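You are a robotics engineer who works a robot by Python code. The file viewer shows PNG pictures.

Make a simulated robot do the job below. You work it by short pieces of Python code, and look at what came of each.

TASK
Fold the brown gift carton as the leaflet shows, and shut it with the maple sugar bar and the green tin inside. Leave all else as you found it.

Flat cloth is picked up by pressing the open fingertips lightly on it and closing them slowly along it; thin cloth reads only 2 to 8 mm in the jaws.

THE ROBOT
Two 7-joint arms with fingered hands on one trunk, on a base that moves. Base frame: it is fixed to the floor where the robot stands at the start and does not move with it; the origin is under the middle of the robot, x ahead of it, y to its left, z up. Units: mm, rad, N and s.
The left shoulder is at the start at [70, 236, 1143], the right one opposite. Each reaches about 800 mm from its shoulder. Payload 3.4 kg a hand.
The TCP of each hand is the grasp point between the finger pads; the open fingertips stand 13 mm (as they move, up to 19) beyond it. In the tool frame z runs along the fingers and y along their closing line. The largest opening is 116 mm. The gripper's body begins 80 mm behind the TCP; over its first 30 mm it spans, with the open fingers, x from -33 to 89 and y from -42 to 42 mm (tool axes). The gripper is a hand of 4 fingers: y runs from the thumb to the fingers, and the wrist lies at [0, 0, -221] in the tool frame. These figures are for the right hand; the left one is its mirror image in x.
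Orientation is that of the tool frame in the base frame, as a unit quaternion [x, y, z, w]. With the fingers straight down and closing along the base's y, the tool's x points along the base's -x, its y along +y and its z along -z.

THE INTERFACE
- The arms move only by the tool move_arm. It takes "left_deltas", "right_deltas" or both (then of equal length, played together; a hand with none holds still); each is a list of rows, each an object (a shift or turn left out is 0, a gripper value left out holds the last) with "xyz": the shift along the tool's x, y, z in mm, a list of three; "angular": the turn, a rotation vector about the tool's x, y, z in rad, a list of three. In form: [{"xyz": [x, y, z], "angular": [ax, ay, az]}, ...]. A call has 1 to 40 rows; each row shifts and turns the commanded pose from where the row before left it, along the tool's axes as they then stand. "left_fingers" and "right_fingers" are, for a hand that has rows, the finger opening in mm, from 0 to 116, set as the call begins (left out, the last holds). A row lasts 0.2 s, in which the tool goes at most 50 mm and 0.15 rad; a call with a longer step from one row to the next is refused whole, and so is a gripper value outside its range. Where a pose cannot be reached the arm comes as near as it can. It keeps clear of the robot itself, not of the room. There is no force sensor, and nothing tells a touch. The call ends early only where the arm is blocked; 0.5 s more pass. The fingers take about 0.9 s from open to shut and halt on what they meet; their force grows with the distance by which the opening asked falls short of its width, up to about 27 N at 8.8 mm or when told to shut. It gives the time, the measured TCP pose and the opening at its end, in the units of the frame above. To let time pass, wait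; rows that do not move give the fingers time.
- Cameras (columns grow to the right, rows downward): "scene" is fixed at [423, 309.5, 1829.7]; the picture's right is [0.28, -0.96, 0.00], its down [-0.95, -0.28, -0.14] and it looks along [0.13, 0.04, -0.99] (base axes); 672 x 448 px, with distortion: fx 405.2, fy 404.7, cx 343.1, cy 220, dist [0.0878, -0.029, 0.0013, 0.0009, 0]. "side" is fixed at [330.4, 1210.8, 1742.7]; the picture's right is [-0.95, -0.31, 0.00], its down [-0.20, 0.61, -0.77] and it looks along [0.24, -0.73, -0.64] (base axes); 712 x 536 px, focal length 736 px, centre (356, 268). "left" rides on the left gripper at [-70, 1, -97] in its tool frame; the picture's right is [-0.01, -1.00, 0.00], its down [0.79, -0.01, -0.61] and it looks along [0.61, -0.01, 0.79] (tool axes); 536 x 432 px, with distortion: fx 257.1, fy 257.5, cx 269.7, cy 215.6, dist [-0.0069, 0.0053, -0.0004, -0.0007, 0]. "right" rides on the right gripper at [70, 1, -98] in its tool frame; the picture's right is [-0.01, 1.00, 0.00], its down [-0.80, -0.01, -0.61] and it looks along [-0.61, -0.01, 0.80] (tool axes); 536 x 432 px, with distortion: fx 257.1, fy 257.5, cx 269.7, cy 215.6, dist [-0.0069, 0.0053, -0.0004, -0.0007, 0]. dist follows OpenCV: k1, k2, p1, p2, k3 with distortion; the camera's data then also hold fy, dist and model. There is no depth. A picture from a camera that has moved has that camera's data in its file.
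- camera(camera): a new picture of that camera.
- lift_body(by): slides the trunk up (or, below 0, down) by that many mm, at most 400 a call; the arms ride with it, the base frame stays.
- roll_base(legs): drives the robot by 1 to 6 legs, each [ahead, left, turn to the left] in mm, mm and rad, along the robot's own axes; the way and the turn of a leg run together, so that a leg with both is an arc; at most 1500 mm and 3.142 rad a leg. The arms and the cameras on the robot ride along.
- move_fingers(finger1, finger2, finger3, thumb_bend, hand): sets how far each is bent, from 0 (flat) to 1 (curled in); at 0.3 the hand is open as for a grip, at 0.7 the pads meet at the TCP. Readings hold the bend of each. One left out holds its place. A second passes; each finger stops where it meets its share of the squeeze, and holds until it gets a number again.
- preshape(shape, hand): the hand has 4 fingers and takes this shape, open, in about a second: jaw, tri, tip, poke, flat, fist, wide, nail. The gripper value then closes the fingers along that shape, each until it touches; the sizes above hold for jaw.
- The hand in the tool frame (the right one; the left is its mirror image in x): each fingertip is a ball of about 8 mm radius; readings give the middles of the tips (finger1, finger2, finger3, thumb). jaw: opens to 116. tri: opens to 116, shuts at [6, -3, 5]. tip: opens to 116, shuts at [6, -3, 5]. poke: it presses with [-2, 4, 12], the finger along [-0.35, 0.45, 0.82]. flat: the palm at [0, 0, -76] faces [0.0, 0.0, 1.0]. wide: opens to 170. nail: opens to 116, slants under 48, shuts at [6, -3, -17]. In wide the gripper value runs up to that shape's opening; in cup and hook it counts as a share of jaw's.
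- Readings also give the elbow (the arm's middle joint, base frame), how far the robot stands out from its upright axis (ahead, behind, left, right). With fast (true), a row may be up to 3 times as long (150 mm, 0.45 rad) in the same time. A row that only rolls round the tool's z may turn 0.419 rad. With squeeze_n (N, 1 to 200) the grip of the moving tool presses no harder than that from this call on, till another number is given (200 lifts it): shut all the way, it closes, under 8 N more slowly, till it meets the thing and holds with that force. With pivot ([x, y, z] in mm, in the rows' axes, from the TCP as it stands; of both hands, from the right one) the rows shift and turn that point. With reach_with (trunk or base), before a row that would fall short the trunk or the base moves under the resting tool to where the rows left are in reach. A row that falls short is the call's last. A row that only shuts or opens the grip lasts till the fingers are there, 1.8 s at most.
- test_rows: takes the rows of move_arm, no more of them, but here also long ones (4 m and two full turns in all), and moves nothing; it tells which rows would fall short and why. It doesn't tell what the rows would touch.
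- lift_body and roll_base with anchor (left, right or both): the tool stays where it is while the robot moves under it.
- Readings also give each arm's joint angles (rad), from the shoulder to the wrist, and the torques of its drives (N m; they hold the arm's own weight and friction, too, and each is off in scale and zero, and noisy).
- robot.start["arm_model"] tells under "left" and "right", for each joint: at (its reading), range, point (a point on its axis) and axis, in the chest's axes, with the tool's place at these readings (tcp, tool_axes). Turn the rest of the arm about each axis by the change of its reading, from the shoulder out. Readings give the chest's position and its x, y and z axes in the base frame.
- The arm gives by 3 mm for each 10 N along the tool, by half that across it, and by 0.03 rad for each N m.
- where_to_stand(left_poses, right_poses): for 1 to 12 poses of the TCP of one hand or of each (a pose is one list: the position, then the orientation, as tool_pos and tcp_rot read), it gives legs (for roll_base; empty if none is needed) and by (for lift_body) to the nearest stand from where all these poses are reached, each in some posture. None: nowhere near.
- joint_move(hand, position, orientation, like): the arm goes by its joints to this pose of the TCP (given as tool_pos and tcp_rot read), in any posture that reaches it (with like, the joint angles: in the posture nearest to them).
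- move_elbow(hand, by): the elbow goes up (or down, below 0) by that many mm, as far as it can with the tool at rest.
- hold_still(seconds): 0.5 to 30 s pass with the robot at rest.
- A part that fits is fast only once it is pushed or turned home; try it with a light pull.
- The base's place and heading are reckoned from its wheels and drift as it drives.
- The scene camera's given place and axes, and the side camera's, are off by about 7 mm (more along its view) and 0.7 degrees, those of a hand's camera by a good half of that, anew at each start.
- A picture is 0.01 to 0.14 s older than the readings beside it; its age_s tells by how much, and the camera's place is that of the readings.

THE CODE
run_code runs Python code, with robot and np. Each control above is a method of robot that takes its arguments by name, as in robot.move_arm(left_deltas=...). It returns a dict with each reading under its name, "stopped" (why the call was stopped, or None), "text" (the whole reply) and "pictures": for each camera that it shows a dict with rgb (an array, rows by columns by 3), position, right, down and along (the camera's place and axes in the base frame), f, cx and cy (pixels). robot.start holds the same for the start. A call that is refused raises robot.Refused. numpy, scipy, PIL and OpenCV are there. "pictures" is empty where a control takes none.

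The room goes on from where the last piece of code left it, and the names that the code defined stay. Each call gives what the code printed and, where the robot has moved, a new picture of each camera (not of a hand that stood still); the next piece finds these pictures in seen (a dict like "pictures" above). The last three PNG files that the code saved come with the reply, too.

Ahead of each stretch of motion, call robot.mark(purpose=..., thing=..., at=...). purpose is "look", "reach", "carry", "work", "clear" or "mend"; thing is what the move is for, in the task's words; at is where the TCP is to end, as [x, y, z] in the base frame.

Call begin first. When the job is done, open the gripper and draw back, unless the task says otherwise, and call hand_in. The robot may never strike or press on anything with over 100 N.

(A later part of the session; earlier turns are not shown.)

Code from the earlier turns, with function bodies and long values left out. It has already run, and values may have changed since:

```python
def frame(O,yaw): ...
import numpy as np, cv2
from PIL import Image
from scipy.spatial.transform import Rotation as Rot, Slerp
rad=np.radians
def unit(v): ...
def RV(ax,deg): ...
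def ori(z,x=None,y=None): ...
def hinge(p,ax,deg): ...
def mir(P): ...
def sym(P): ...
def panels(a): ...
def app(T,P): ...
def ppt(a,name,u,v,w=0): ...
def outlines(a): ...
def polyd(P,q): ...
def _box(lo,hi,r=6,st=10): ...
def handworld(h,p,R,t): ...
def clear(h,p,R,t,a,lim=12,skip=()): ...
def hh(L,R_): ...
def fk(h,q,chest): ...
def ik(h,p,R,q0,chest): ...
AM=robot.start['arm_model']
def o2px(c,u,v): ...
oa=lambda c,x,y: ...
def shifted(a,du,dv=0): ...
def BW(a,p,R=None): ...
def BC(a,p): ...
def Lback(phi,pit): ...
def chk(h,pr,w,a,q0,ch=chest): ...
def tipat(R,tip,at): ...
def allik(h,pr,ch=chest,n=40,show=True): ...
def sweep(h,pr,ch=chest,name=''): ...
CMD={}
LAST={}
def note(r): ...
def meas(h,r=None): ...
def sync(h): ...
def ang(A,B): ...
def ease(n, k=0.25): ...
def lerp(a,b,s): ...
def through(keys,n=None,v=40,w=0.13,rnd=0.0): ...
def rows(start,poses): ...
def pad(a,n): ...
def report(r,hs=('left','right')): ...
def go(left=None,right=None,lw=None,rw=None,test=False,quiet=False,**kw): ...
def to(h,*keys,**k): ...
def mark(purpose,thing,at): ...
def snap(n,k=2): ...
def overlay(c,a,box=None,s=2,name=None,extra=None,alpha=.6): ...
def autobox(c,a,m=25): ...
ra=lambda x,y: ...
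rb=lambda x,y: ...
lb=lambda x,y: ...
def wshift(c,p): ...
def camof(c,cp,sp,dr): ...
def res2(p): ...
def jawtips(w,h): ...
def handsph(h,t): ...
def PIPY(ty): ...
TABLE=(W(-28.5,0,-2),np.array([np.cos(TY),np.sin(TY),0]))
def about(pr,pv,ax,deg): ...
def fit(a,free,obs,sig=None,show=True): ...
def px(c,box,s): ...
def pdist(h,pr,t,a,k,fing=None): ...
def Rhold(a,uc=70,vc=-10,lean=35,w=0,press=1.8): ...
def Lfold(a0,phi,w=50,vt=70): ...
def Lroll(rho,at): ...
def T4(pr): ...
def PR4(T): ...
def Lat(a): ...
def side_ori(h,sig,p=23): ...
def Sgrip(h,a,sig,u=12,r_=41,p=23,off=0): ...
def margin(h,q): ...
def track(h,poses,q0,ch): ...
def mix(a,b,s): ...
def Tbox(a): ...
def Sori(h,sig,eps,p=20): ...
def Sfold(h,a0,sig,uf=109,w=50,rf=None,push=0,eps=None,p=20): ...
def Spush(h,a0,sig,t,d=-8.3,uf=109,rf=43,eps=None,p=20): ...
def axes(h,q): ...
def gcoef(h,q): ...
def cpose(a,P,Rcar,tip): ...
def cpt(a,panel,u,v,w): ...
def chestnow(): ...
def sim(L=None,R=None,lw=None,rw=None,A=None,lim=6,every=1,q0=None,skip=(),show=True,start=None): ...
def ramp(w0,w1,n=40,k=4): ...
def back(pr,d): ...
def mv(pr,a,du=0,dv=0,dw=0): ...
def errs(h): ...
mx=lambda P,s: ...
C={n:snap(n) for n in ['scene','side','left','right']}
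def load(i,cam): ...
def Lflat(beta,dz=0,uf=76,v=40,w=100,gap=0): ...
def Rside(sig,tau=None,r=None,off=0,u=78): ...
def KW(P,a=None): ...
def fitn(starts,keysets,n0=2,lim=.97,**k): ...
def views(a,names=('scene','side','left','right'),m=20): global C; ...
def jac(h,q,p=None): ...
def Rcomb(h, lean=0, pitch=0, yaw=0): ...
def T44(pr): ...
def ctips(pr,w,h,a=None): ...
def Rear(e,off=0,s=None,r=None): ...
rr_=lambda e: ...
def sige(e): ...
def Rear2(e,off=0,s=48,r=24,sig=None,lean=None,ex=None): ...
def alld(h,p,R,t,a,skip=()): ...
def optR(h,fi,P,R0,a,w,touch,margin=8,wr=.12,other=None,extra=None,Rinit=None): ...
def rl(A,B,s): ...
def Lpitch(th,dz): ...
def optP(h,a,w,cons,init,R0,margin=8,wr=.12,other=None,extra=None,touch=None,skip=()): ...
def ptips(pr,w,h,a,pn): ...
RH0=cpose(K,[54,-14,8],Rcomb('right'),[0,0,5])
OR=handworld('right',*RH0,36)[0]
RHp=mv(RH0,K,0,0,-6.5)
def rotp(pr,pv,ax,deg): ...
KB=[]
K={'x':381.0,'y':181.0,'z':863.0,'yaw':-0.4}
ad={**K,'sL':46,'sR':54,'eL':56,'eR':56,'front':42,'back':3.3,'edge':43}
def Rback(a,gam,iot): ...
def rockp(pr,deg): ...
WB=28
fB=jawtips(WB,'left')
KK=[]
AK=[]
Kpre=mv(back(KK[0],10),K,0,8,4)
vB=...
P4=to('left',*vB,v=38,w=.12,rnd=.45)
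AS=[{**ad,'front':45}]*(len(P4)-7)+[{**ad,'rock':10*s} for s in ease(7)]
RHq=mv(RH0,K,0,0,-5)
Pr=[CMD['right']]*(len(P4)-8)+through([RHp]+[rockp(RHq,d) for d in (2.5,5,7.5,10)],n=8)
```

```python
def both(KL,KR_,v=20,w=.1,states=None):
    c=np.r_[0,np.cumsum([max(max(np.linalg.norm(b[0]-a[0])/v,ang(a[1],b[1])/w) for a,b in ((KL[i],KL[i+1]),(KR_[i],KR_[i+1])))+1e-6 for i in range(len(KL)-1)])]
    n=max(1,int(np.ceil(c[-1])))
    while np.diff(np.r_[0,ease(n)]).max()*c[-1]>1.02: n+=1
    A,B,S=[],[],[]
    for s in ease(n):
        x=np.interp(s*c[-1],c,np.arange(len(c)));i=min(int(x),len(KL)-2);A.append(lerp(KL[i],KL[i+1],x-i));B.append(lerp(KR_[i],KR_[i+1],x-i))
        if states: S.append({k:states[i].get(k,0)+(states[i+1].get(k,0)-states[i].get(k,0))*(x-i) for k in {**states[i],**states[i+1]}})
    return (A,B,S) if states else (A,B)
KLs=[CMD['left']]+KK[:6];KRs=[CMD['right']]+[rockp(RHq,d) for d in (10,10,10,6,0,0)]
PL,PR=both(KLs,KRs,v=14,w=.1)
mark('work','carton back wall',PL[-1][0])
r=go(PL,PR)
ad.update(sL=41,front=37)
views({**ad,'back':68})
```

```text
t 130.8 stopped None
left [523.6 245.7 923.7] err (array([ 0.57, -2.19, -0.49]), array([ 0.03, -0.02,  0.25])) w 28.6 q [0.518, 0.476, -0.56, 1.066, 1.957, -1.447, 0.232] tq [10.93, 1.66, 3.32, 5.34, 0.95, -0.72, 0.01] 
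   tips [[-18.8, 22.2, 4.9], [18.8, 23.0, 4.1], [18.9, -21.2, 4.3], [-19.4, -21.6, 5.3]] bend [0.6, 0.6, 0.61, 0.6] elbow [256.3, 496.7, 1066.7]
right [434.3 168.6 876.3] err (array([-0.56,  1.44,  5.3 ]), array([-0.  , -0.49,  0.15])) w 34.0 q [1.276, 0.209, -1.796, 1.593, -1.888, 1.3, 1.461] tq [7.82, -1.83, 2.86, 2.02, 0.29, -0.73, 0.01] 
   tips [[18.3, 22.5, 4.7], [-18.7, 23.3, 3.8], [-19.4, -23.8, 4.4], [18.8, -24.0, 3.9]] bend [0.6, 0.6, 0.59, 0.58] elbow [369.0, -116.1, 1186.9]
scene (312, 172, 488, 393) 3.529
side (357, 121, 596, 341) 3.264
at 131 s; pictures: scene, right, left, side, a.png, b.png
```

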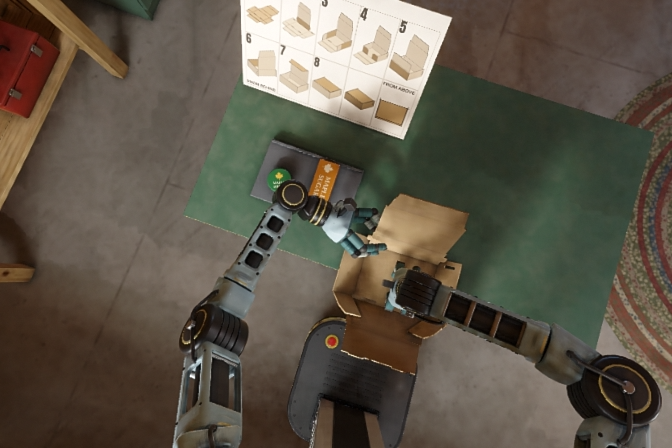

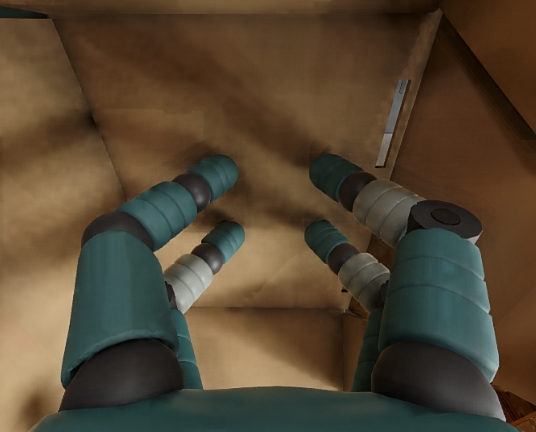

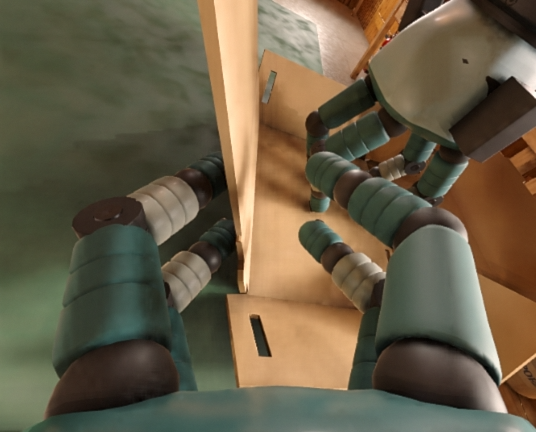

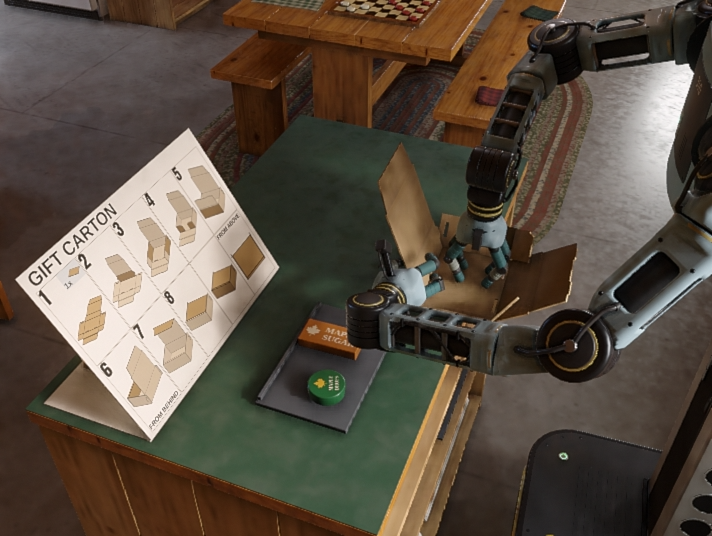

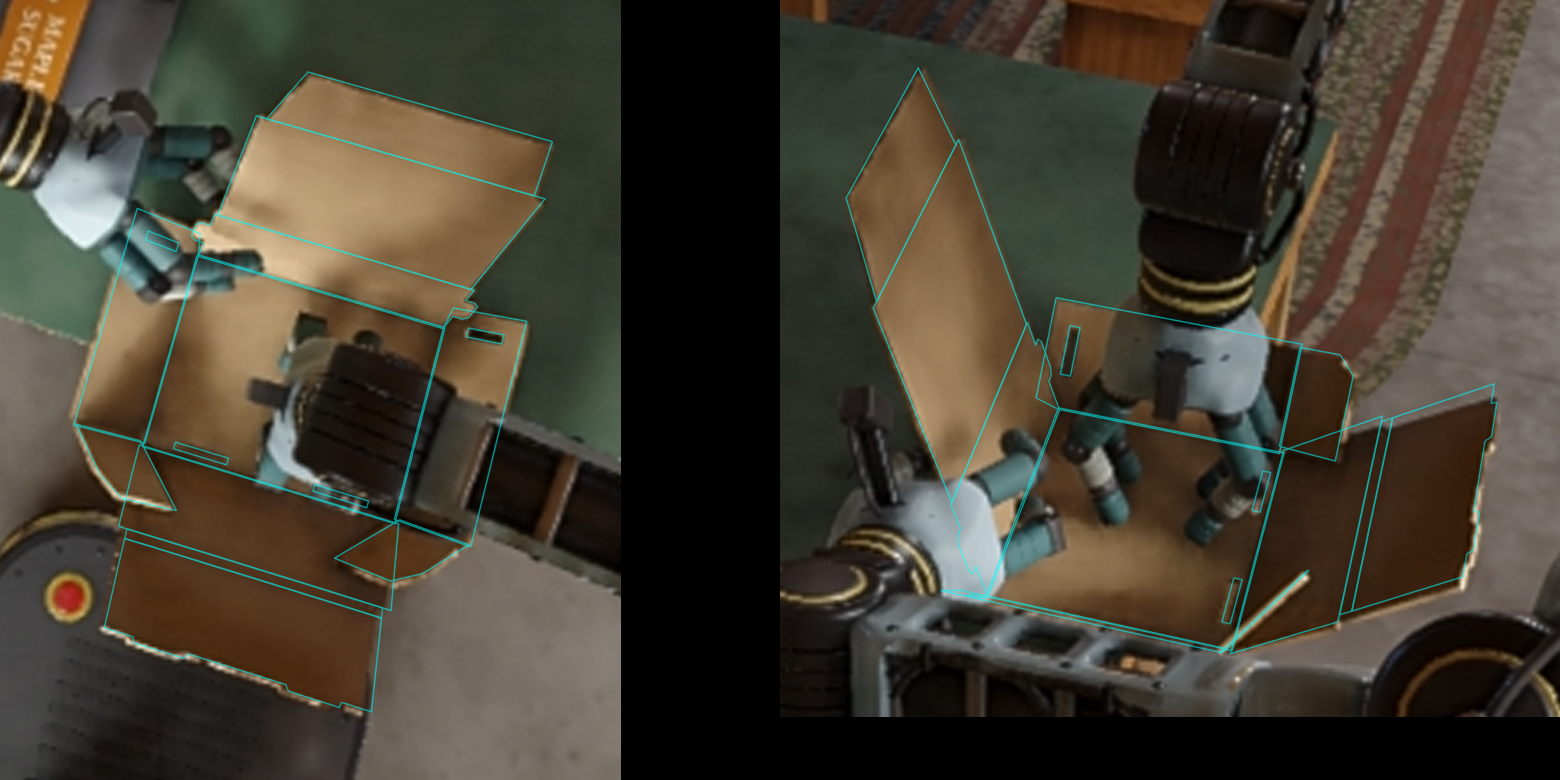

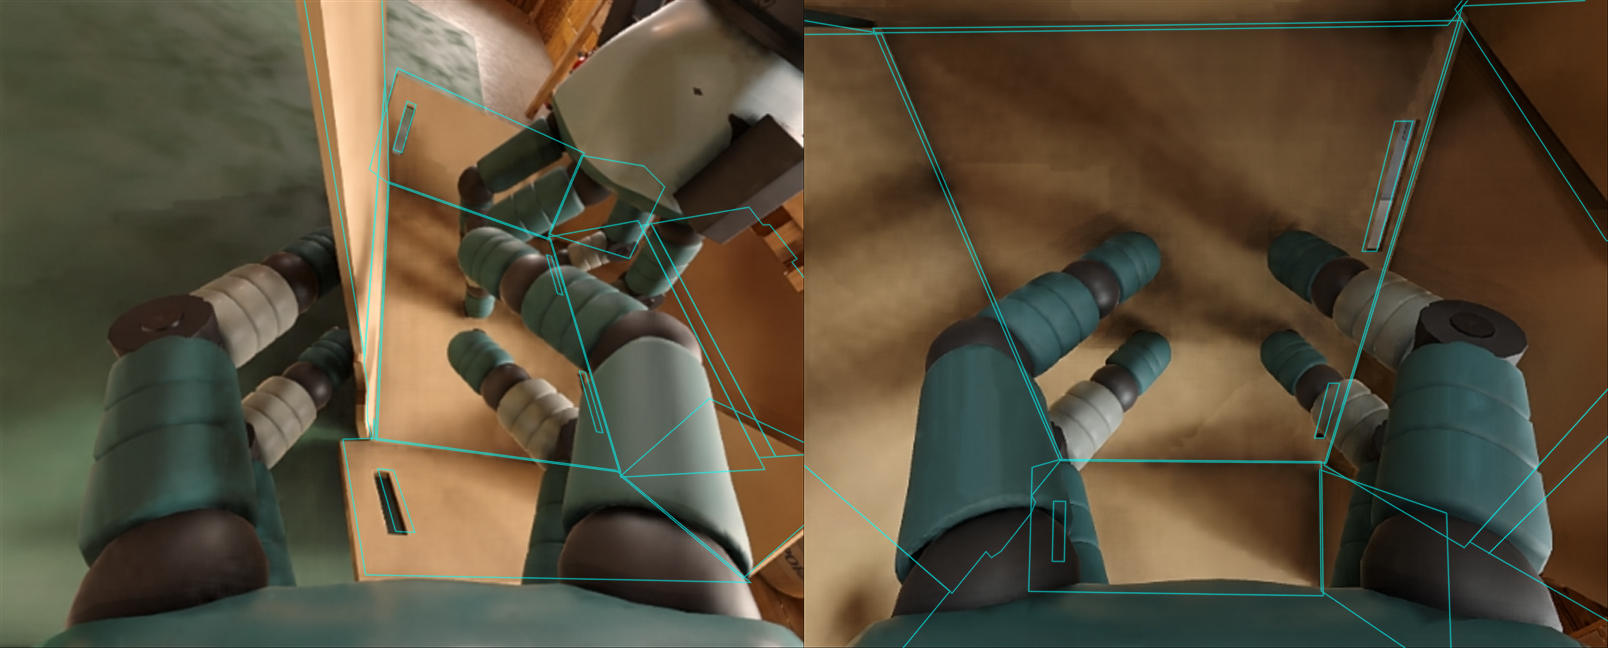

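```python
ad.update(sL=39,sR=52,front=34,eL=55,eR=54,rock=0)
def Lgrip(b,over=0,dw=0,base=None):
    a={**(base or ad),'back':b};R0=RV([0,-1,0],over)@Rback(a,0,18)
    return cpose(a,cpt(a,'back',131+60,63.5,-1.5)+[0,0,dw],R0,[0,0,5])
G80=Lgrip(80,2)
print(BC(K,CMD['left'][0]),BC(K,G80[0]),clear('left',*Lgrip(91,9),4,{**ad,'back':91},10,skip=('back','lid')))
mark('work','carton back wall',G80[0])
r=go(to('left',G80,n=4),lw=0)
views({**ad,'back':80})
```

```text
[141.6  67.9  61.2] [142.1  68.3  59.5] ['sL:f3p 3.1(in)']
t 132.4 stopped None
left [523.  248.  922.6] err (array([-0.6 , -0.26,  0.07]), array([0.05, 0.1 , 0.23])) w 3.4 q [0.454, 0.524, -0.548, 1.18, 1.955, -1.346, 0.04] tq [10.78, 3.57, 4.26, 5.31, 0.66, -0.08, -0.01] 
   tips [[-18.9, 16.7, 2.6], [18.9, 13.2, 2.3], [18.4, -2.5, 2.0], [-18.7, 2.1, 2.5]] bend [0.65, 0.67, 0.73, 0.71] elbow [240.3, 507.3, 1066.7]
right [434.3 168.7 876.3] err (array([-0.56,  1.54,  5.3 ]), array([-0.  , -0.49,  0.15])) w 34.0 q [1.274, 0.209, -1.796, 1.592, -1.89, 1.299, 1.459] tq [7.35, -1.9, 2.57, 1.77, 0.39, -0.41, 0.0] 
   tips [[18.3, 22.5, 4.7], [-18.7, 23.3, 3.8], [-19.4, -23.8, 4.4], [18.8, -24.0, 3.9]] bend [0.6, 0.6, 0.59, 0.58] elbow [369.0, -116.1, 1186.9]
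scene (312, 195, 484, 394) 3.92
side (385, 119, 598, 342) 3.498
at 133 s; pictures: scene, left, side, a.png, b.png
```

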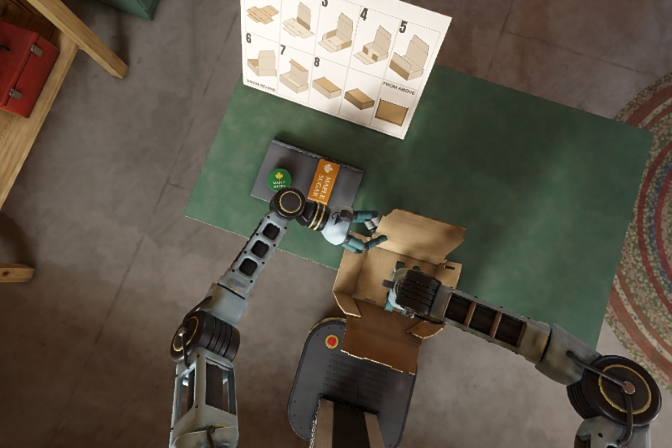

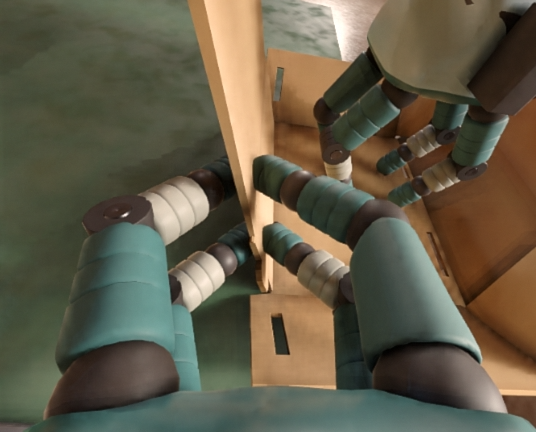

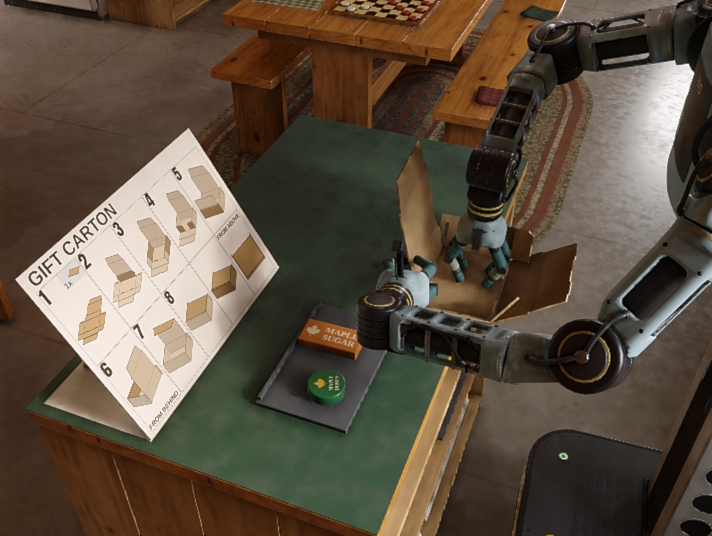

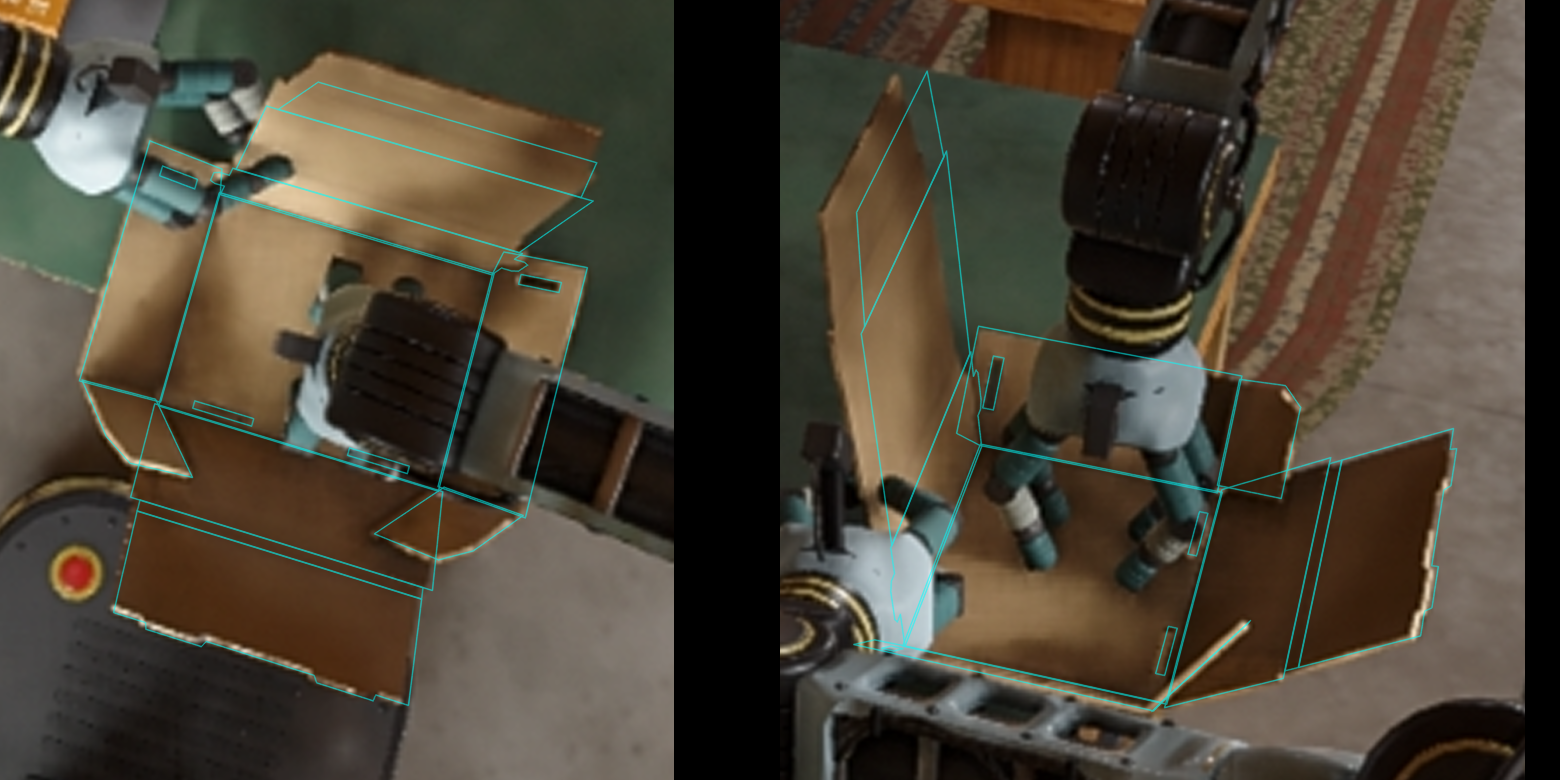

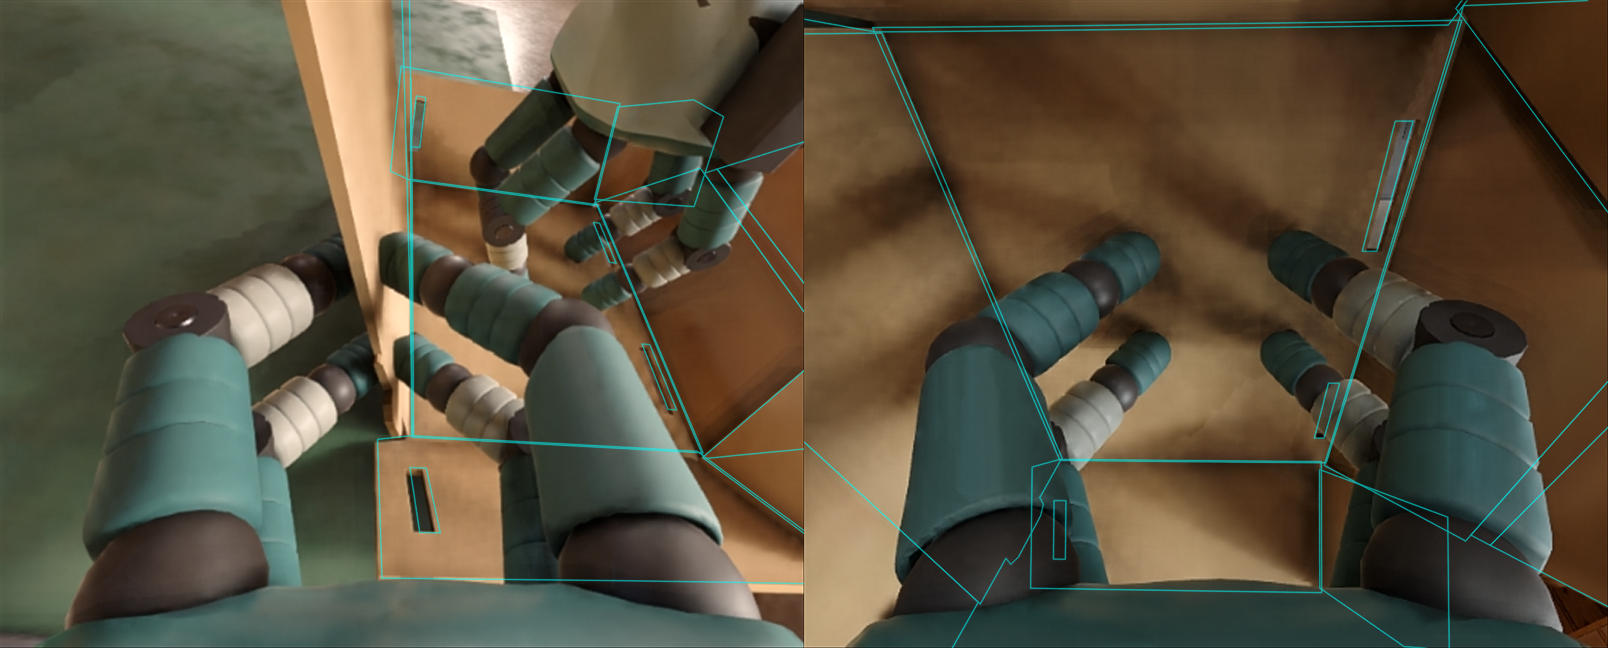

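```python
import inspect
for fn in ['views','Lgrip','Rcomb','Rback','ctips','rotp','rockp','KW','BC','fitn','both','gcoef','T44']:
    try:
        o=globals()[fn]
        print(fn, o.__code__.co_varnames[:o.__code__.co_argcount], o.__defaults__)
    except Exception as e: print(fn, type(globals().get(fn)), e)
ad['back']=73
views(ad)
report(LAST)
```

```text
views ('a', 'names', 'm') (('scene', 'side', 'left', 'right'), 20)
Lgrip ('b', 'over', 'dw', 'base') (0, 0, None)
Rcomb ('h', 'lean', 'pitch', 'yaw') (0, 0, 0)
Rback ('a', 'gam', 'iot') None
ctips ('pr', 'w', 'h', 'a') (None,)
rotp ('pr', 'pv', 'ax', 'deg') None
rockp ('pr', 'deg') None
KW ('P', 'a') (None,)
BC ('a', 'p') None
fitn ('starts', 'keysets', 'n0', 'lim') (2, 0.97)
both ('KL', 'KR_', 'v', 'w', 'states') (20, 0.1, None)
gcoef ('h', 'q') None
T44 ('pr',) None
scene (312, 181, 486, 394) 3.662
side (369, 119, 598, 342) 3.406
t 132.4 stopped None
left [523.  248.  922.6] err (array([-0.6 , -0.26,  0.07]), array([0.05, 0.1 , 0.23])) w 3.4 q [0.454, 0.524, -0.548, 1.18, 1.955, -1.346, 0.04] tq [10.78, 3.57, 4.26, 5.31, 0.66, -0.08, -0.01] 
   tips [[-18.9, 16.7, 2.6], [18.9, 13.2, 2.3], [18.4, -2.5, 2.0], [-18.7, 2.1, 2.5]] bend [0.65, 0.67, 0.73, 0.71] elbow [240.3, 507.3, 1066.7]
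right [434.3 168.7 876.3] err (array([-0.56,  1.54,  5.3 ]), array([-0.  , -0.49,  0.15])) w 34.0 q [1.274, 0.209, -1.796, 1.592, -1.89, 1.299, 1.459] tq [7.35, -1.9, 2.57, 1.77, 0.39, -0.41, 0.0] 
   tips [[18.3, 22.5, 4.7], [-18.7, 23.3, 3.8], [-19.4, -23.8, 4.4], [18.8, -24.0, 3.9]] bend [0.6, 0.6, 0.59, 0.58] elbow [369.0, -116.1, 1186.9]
at 133 s; pictures: a.png, b.png
```

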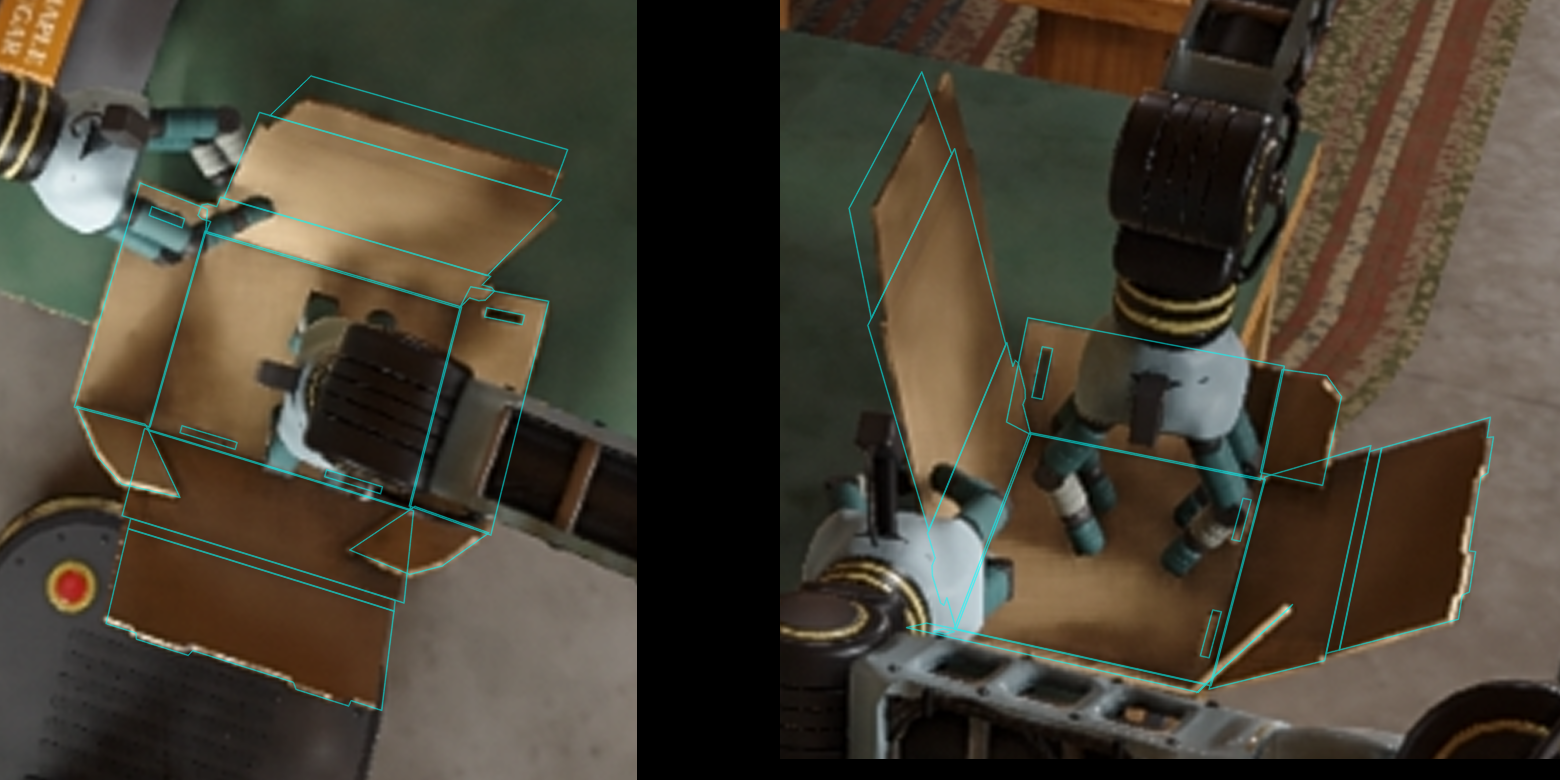

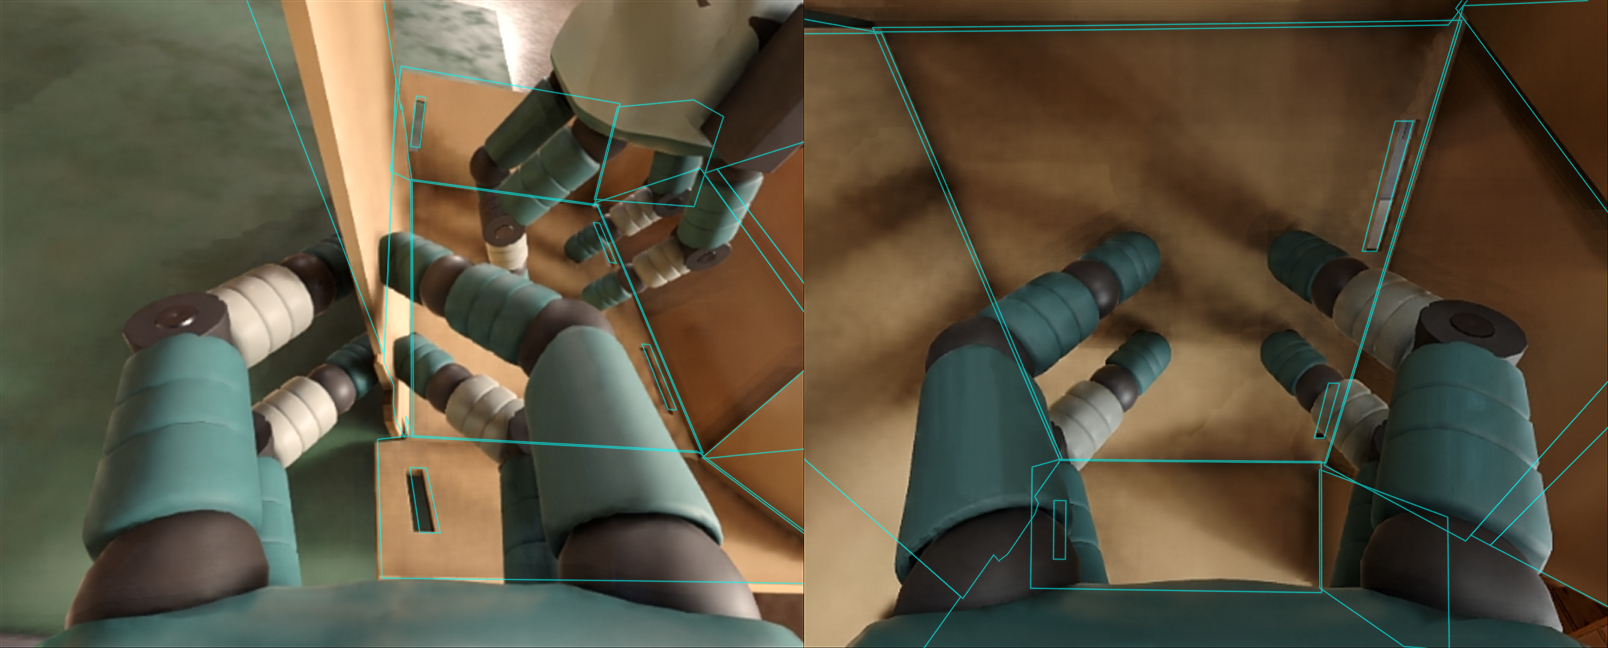

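```python
C0={k:v for k,v in C.items()}
r=note(robot.hold_still(seconds=12));report(r)
views(ad)
for n in ('side','left'):
    a=C0[n]['rgb'].astype(float);b=C[n]['rgb'].astype(float)
    d=np.clip(128+3*(b-a),0,255).astype(np.uint8)
    if n=='side': d1=cv2.resize(d[119:342,369:598],None,fx=3,fy=3)
    else: d2=cv2.resize(d,(830,669))
Image.fromarray(np.hstack([d1,d2])).save('c.png')
```

```text
t 144.6 stopped None
left [522.7 247.6 922.5] err (array([-0.9 , -0.66, -0.03]), array([0.11, 0.37, 0.32])) w 3.7 q [0.452, 0.524, -0.55, 1.182, 1.955, -1.344, 0.045] tq [11.66, 4.09, 4.57, 5.01, 0.64, -0.02, -0.11] 
   tips [[-18.7, 14.8, 3.2], [19.2, 12.0, 2.3], [19.1, -1.1, 0.5], [-19.1, 2.7, 1.2]] bend [0.66, 0.68, 0.74, 0.72] elbow [240.3, 507.3, 1066.7]
right [434.2 168.9 876.3] err (array([-0.66,  1.74,  5.3 ]), array([-0.  , -0.49,  0.15])) w 34.2 q [1.274, 0.208, -1.796, 1.59, -1.888, 1.299, 1.457] tq [7.64, -1.28, 2.4, 1.87, 0.38, -0.19, 0.01] 
   tips [[18.3, 22.5, 4.7], [-18.7, 23.3, 3.8], [-19.4, -23.8, 4.4], [18.8, -24.0, 3.9]] bend [0.6, 0.6, 0.59, 0.58] elbow [369.0, -116.1, 1186.9]
scene (312, 181, 486, 394) 3.662
side (369, 119, 598, 342) 3.406
at 145 s; pictures: scene, side, a.png, b.png, c.png
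```

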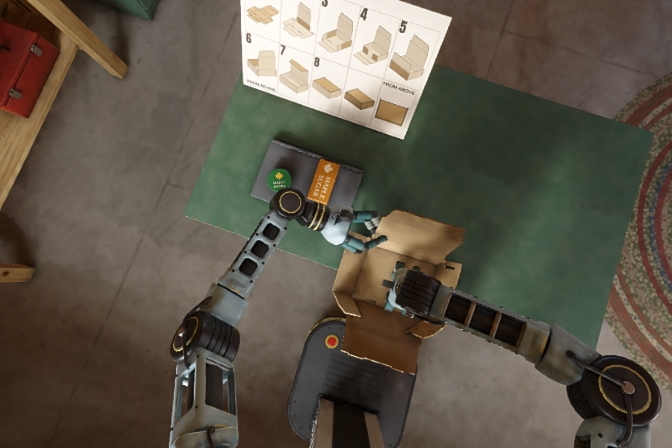

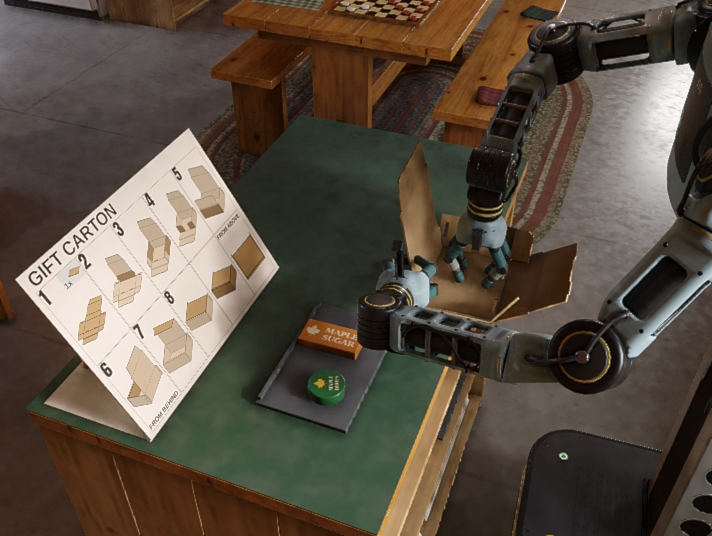

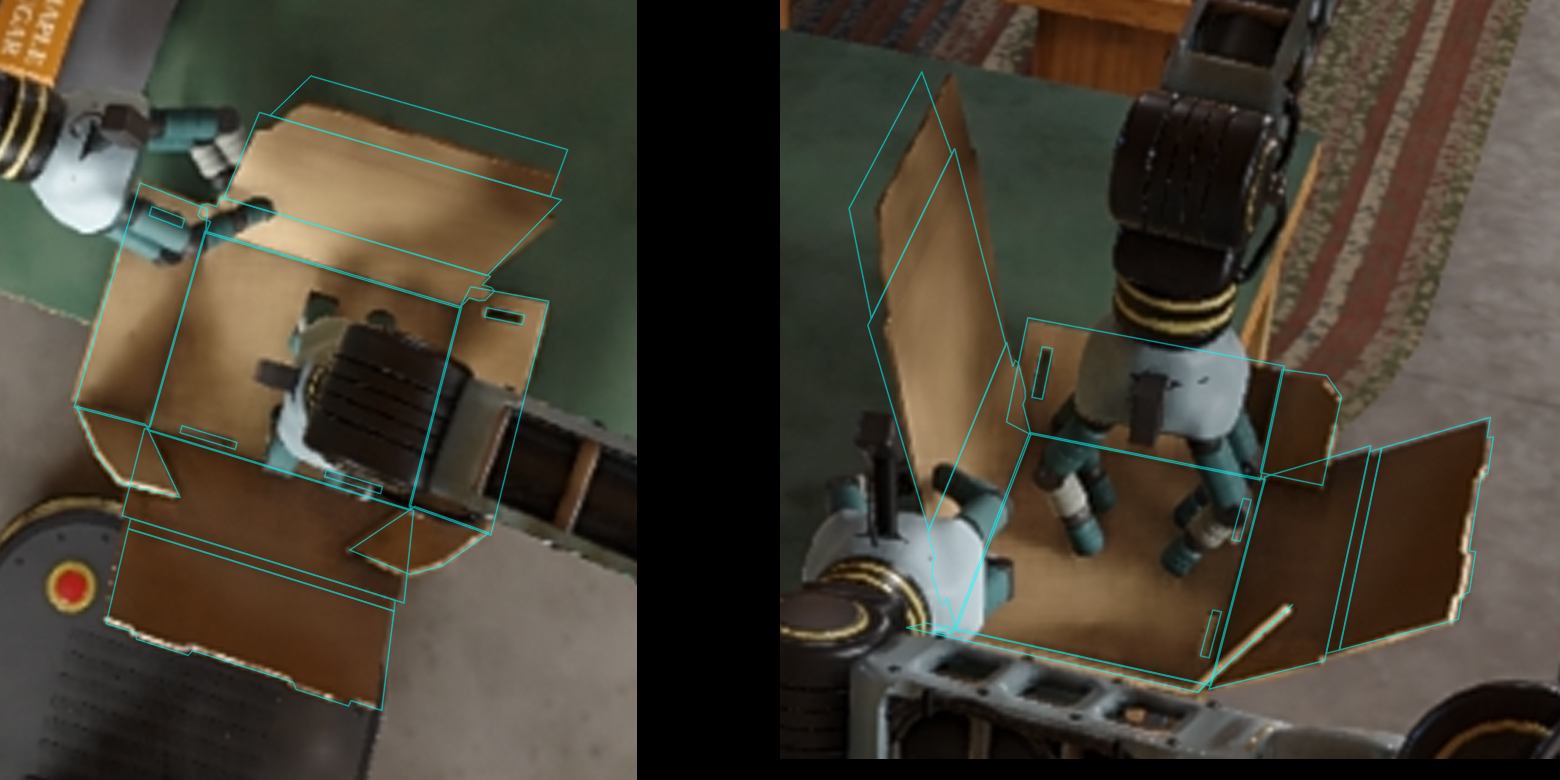

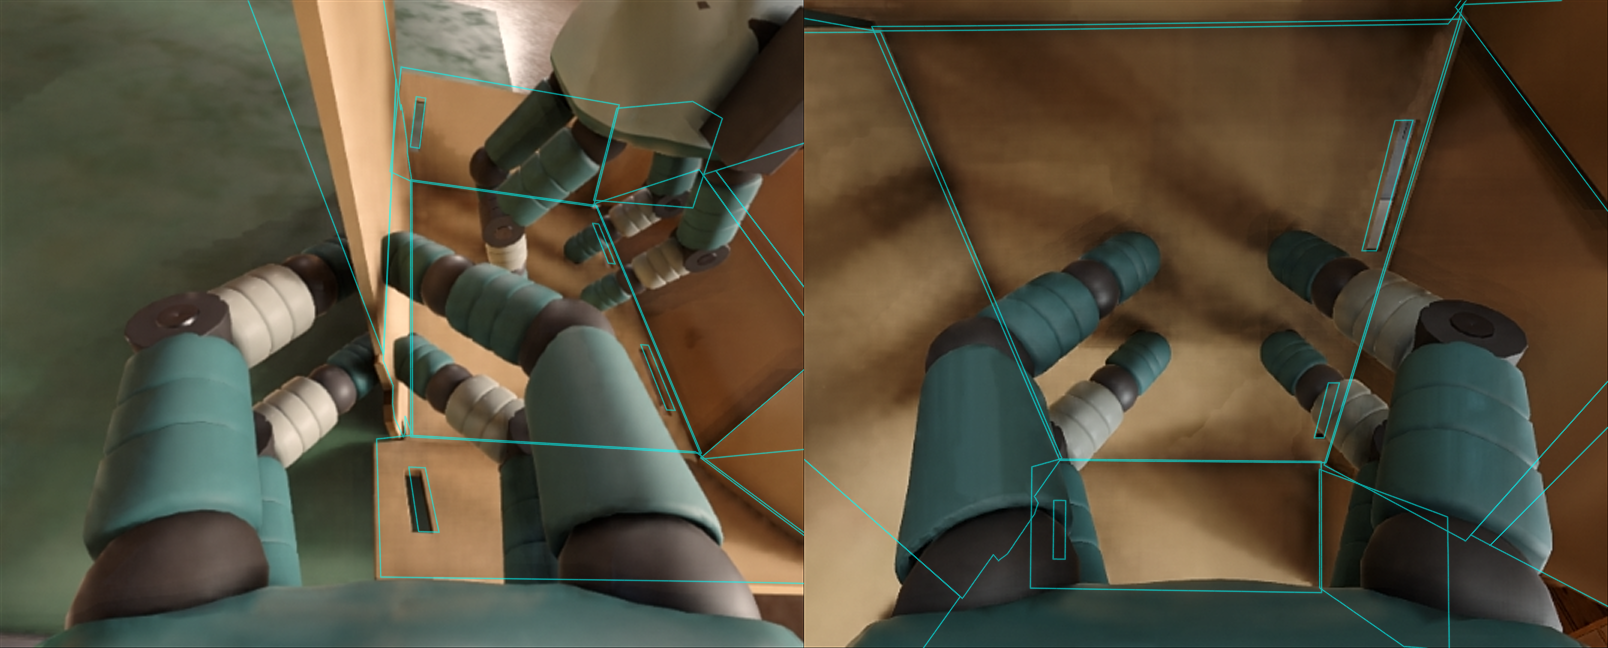

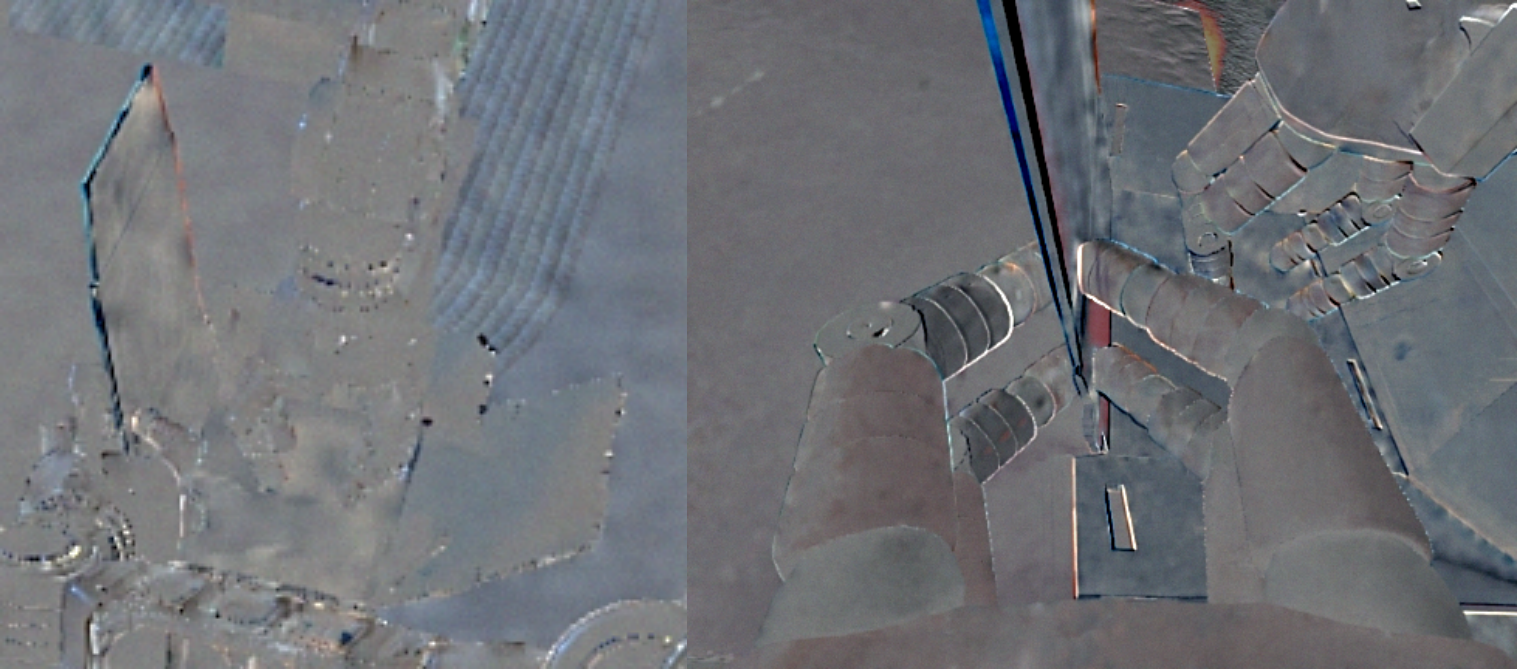

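```python
sp=C['side_px'];cp=C['scene_px']
import inspect
print(sp('x',873,206)[2:],cp('x',305,102)[2:])
c=C['side'];bx=(369,119,598,342);s=3.406
ps=px(c,bx,s);pc=px(C['scene'],(312,181,486,394),3.662)
obs=[ps('tuckL',878-780,208),ps('tuckR',948-780,76),pc('tuckL',305,103),pc('tuckR',559,178),pc('lidL',257,124),pc('lidR',554,215)]
b=fit(ad,['back','lid','tuck'],obs,{'back':10,'lid':3,'tuck':3})
for h in ('left','right'):
    print(h,ctips(meas(h),np.array(LAST[h+'_fingertips']),h,ad))
print(ptips(meas('left'),np.array(LAST['left_fingertips']),'left',b,'back'))
print(Rcomb('right',0,0,0).round(2),Rcomb('right',15,0,90).round(2),Rcomb('right',0,15,90).round(2),Rcomb('right',0,0,-90).round(2),sep='\n')
print((Tbox(ad)[:3,:3].T@CMD['left'][1]).round(2), BC(ad,CMD['left'][0]))
print(np.array(AM['right']['range']))
```

```text
(625.3038461538462, 179.4794871794872) (395.28846153846155, 208.85384615384615)
{'back': '74.9+-2.2', 'lid': '1.1+-3.2', 'tuck': '3.7+-2.0'} cam shifts [ 0.1  0.2 -0.2 -0.2  0.1 -0.1]
[('tuckL', [0.1, 0.0]), ('tuckR', [0.3, -1.5]), ('tuckL', [-0.4, -0.3]), ('tuckR', [0.8, -0.4]), ('lidL', [-0.6, 0.6]), ('lidR', [1.1, -0.2])]
left [[158.0, 59.0, 74.0], [150.0, 71.0, 39.0], [137.0, 73.0, 42.0], [147.0, 61.0, 77.0]]
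right [[31.0, -30.0, 8.0], [30.0, 7.0, 9.0], [77.0, 8.0, 9.0], [77.0, -30.0, 10.0]]
[[210.5  58.8  -8. ]
 [174.6  71.4  -9.3]
 [173.8  73.    3.8]
 [210.1  60.5   4.2]]
[[ 0. -1.  0.]
 [-1.  0.  0.]
 [ 0.  0. -1.]]
[[-1.  -0.   0.3]
 [-0.   1.   0. ]
 [-0.3  0.  -1. ]]
[[-1.  -0.   0. ]
 [-0.   1.  -0.3]
 [ 0.  -0.3 -1. ]]
[[ 1. -0.  0.]
 [-0. -1.  0.]
 [ 0.  0. -1.]]
[[-0.1  1.  -0. ]
 [ 0.3  0.  -0.9]
 [-0.9 -0.1 -0.3]] [142.1  68.3  59.5]
[[-1.2  3. ]
 [-0.4  2.6]
 [-2.6  2.6]
 [ 0.   2.5]
 [-2.9  2.9]
 [-2.   2. ]
 [-3.   3. ]]
at 145 s; pictures: none, as the robot has not moved
```

```python
ad.update(back=75.5,lid=1,tuck=3)
tl=np.array(LAST['left_fingertips'],float)
for b_,o_,dw_ in [(80,2,0),(91,9,0),(94.5,2,0),(94.5,4,0),(94.5,4,-2),(94.5,6,-2)]:
    pr=Lgrip(b_,o_,dw_);a={**ad,'back':75.5 if b_==80 else 90.5}
    print(b_,o_,dw_,BC(ad,pr[0]).round(1),ptips(pr,tl,'left',a,'back').tolist(),clear('left',*pr,tl,a,10),clear('right',*CMD['right'],36,a,25))
print(CMD['left'][0],Lgrip(80,2)[0])
```

```text
80 2 0 [142.1  68.3  59.5] [[210.8, 59.4, -9.4], [174.9, 72.0, -10.7], [174.1, 73.7, 2.4], [210.4, 61.2, 2.7]] ['back:f3t -5.6(in)', 'lid:f4t -5.6(in)'] ['base:f1t -5.0(in)', 'front:f2t 21.1(in)', 'TABLE:f3t -3.0']
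91 9 0 [130.2  68.3  60.5] [[211.5, 59.4, -12.5], [175.8, 72.0, -15.7], [174.3, 73.7, -2.7], [210.5, 61.2, -0.4]] ['back:f3d -8.8(out)', 'lid:f4t -8.7(in)', 'sL:f3p 3.5(in)'] ['base:f1t -5.0(in)', 'back:f4p 15.6(in)', 'lid:f4p 16.3(in)', 'tuck:wrist 10.6(in)', 'front:f2t 21.1(in)', 'TABLE:f3t -3.0']
94.5 2 0 [126.6  68.3  60.4] [[210.7, 59.4, -10.1], [174.8, 72.0, -11.1], [174.1, 73.7, 2.0], [210.4, 61.2, 2.0]] ['back:f3t -6.0(in)', 'lid:f4t -6.3(in)', 'sL:f3p 5.3(in)'] ['base:f1t -5.0(in)', 'back:f4p 15.6(in)', 'lid:f4p 16.3(in)', 'tuck:wrist 10.6(in)', 'front:f2t 21.1(in)', 'TABLE:f3t -3.0']
94.5 4 0 [126.6  68.3  60.4] [[211.1, 59.4, -9.4], [175.3, 72.0, -11.6], [174.1, 73.7, 1.4], [210.4, 61.2, 2.7]] ['back:f3t -6.6(in)', 'lid:f4t -5.6(in)', 'sL:f3p 4.2(in)'] ['base:f1t -5.0(in)', 'back:f4p 15.6(in)', 'lid:f4p 16.3(in)', 'tuck:wrist 10.6(in)', 'front:f2t 21.1(in)', 'TABLE:f3t -3.0']
94.5 4 -2 [126.6  68.3  58.4] [[209.1, 59.4, -9.4], [173.3, 72.0, -11.6], [172.1, 73.7, 1.5], [208.4, 61.2, 2.7]] ['back:f3t -6.5(in)', 'lid:f4t -5.5(in)', 'sL:f3p 2.4(in)'] ['base:f1t -5.0(in)', 'back:f4p 15.6(in)', 'lid:f4p 16.3(in)', 'tuck:wrist 10.6(in)', 'front:f2t 21.1(in)', 'TABLE:f3t -3.0']
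94.5 6 -2 [126.5  68.3  58.4] [[209.5, 59.4, -8.7], [173.8, 72.0, -12.1], [172.2, 73.7, 0.9], [208.4, 61.2, 3.4]] ['back:f3t -7.1(in)', 'lid:f4t -4.8(in)', 'sL:f3p 1.3(in)'] ['base:f1t -5.0(in)', 'back:f4p 15.6(in)', 'lid:f4p 16.3(in)', 'tuck:wrist 10.6(in)', 'front:f2t 21.1(in)', 'TABLE:f3t -3.0']
[523.6 248.3 922.5] [523.6 248.3 922.5]
at 145 s; pictures: none, as the robot has not moved
```

```python
def Rstr(lam,tilt=0,yaw=0):
    # right hand straddling the right wall, camera away from robot; lam: lean outward; tilt: body toward robot
    return RV((0,0,1),yaw)@RV((1,0,0),lam)@RV((0,1,0),-tilt)@np.array([[1,0,0],[0,-1,0],[0,0,-1.]]).T
print(Rstr(15).round(2),Rstr(0,15).round(2))
WR=22
ab={**ad,'back':90.5}
LG=Lgrip(94,4,-1)
oth=handworld('left',*LG,tl)[0]
def rpush(sg,eps,r,lam,gap=0,ge=0,init=None):
    a={**ab,'sR':sg,'eR':eps}
    R=Rstr(lam);tp=jawtips(WR,'right')
    P=cpt(a,'sR',27,-86-r,-11)
    pr=cpose(a,P,R,tp[0])
    # shift along the side's normal till the outer finger just touches, along u till the inner front finger touches the ear
    nrm=(Tbox(a)@panels(a)['sR'])[:3,2]
    for it in range(8):
        D,S,N=alld('right',*pr,WR,a)
        q=app(np.linalg.inv(Tbox(a)@panels(a)['sR']),S[:21,:3]);d=(np.hypot(np.maximum(0,-q[:,1]-150),q[:,2]+1.5)-1.5-S[:21,3]).min()
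        pr=(pr[0]+nrm*(d-gap),pr[1])
        q=app(np.linalg.inv(Tbox(a)@panels(a)['eR']),handworld('right',*pr,WR)[0][42:43,:3]);d=-q[0,2]-3-8
        pr=mv(pr,a,du=(d-ge)/np.sin(rad(eps)))
    return pr,a
KP=[rpush(52,54,54,20,6,6),rpush(53,72,54,20),rpush(58,90,53,19),rpush(68,92,51,18),rpush(79,92,48,16),rpush(90,92,46,15)]
for pr,a in KP:
    print(a['sR'],a['eR'],BC(a,pr[0]).round(1),'side',ptips(pr,WR,'right',a,'sR')[[0,3]].tolist(),'ear',ptips(pr,WR,'right',a,'eR')[2],clear('right',*pr,WR,a,8))
q=sim(R=[k[0] for k in KP],rw=WR,A=[k[1] for k in KP],q0={'left':np.array(LAST['left_joint angles']),'right':np.array([1.27,.21,-1.8,1.59,-1.89,1.3,0])},lim=0)
```

```text
[[ 1.   0.   0. ]
 [ 0.  -1.   0.3]
 [ 0.  -0.3 -1. ]] [[ 1.   0.   0.3]
 [ 0.  -1.   0. ]
 [ 0.3  0.  -1. ]]
52 54 [ -12.3 -118.6   40.7] side [[6.7, -140.0, -20.6], [6.7, -128.3, 15.5]] ear [ -31.5 -128.3  -17. ] ['sR:f1d 7.0(out)', 'eR:f3m -1.2(out)']
53 72 [   1.4 -112.8   45.4] side [[20.4, -140.0, -14.1], [20.4, -128.9, 22.2]] ear [ -27.2 -128.9  -11. ] ['sR:f1d 1.0(out)', 'eR:f3m -2.8(out)']
58 90 [   9.5 -108.3   48.3] side [[28.5, -139.0, -13.4], [28.5, -130.5, 23.6]] ear [ -24.1 -130.5  -11. ] ['sR:f1d 1.0(out)', 'eR:f3m 0.4(out)']
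68 92 [ 10.4 -98.4  52.9] side [[29.4, -137.0, -11.6], [29.4, -134.3, 26.3]] ear [ -26.5 -134.3  -11. ] ['sR:f1d 1.0(out)', 'eR:f3d 0.7(out)']
79 92 [ 10.5 -88.1  54.3] side [[29.5, -134.0, -11.0], [29.5, -137.3, 26.9]] ear [ -27.  -137.3  -11. ] ['sR:f1t 1.0(out)', 'eR:f3d 0.7(out)']
90 92 [ 10.4 -78.9  54.7] side [[29.4, -132.0, -11.0], [29.4, -141.8, 25.7]] ear [ -25.9 -141.8  -11. ] ['sR:f1t 1.0(out)', 'eR:f3d 0.8(out)']
 0 R q[1.2 0.9 -1.8 2.2 -2.0 1.0 -0.2] ['eR:f3m -1.2(out)']
 1 R q[1.3 0.9 -1.8 2.2 -1.9 1.0 -0.3] ['eR:f3m -2.8(out)']
 2 R q[1.3 0.9 -1.8 2.1 -1.9 1.0 -0.3] []
 3 R q[1.3 0.8 -1.8 2.1 -1.9 1.0 -0.2] []
 4 R q[1.3 0.8 -1.8 2.1 -1.9 1.1 -0.2] []
 5 R q[1.3 0.7 -1.8 2.1 -1.9 1.1 -0.1] []
at 145 s; pictures: none, as the robot has not moved
```

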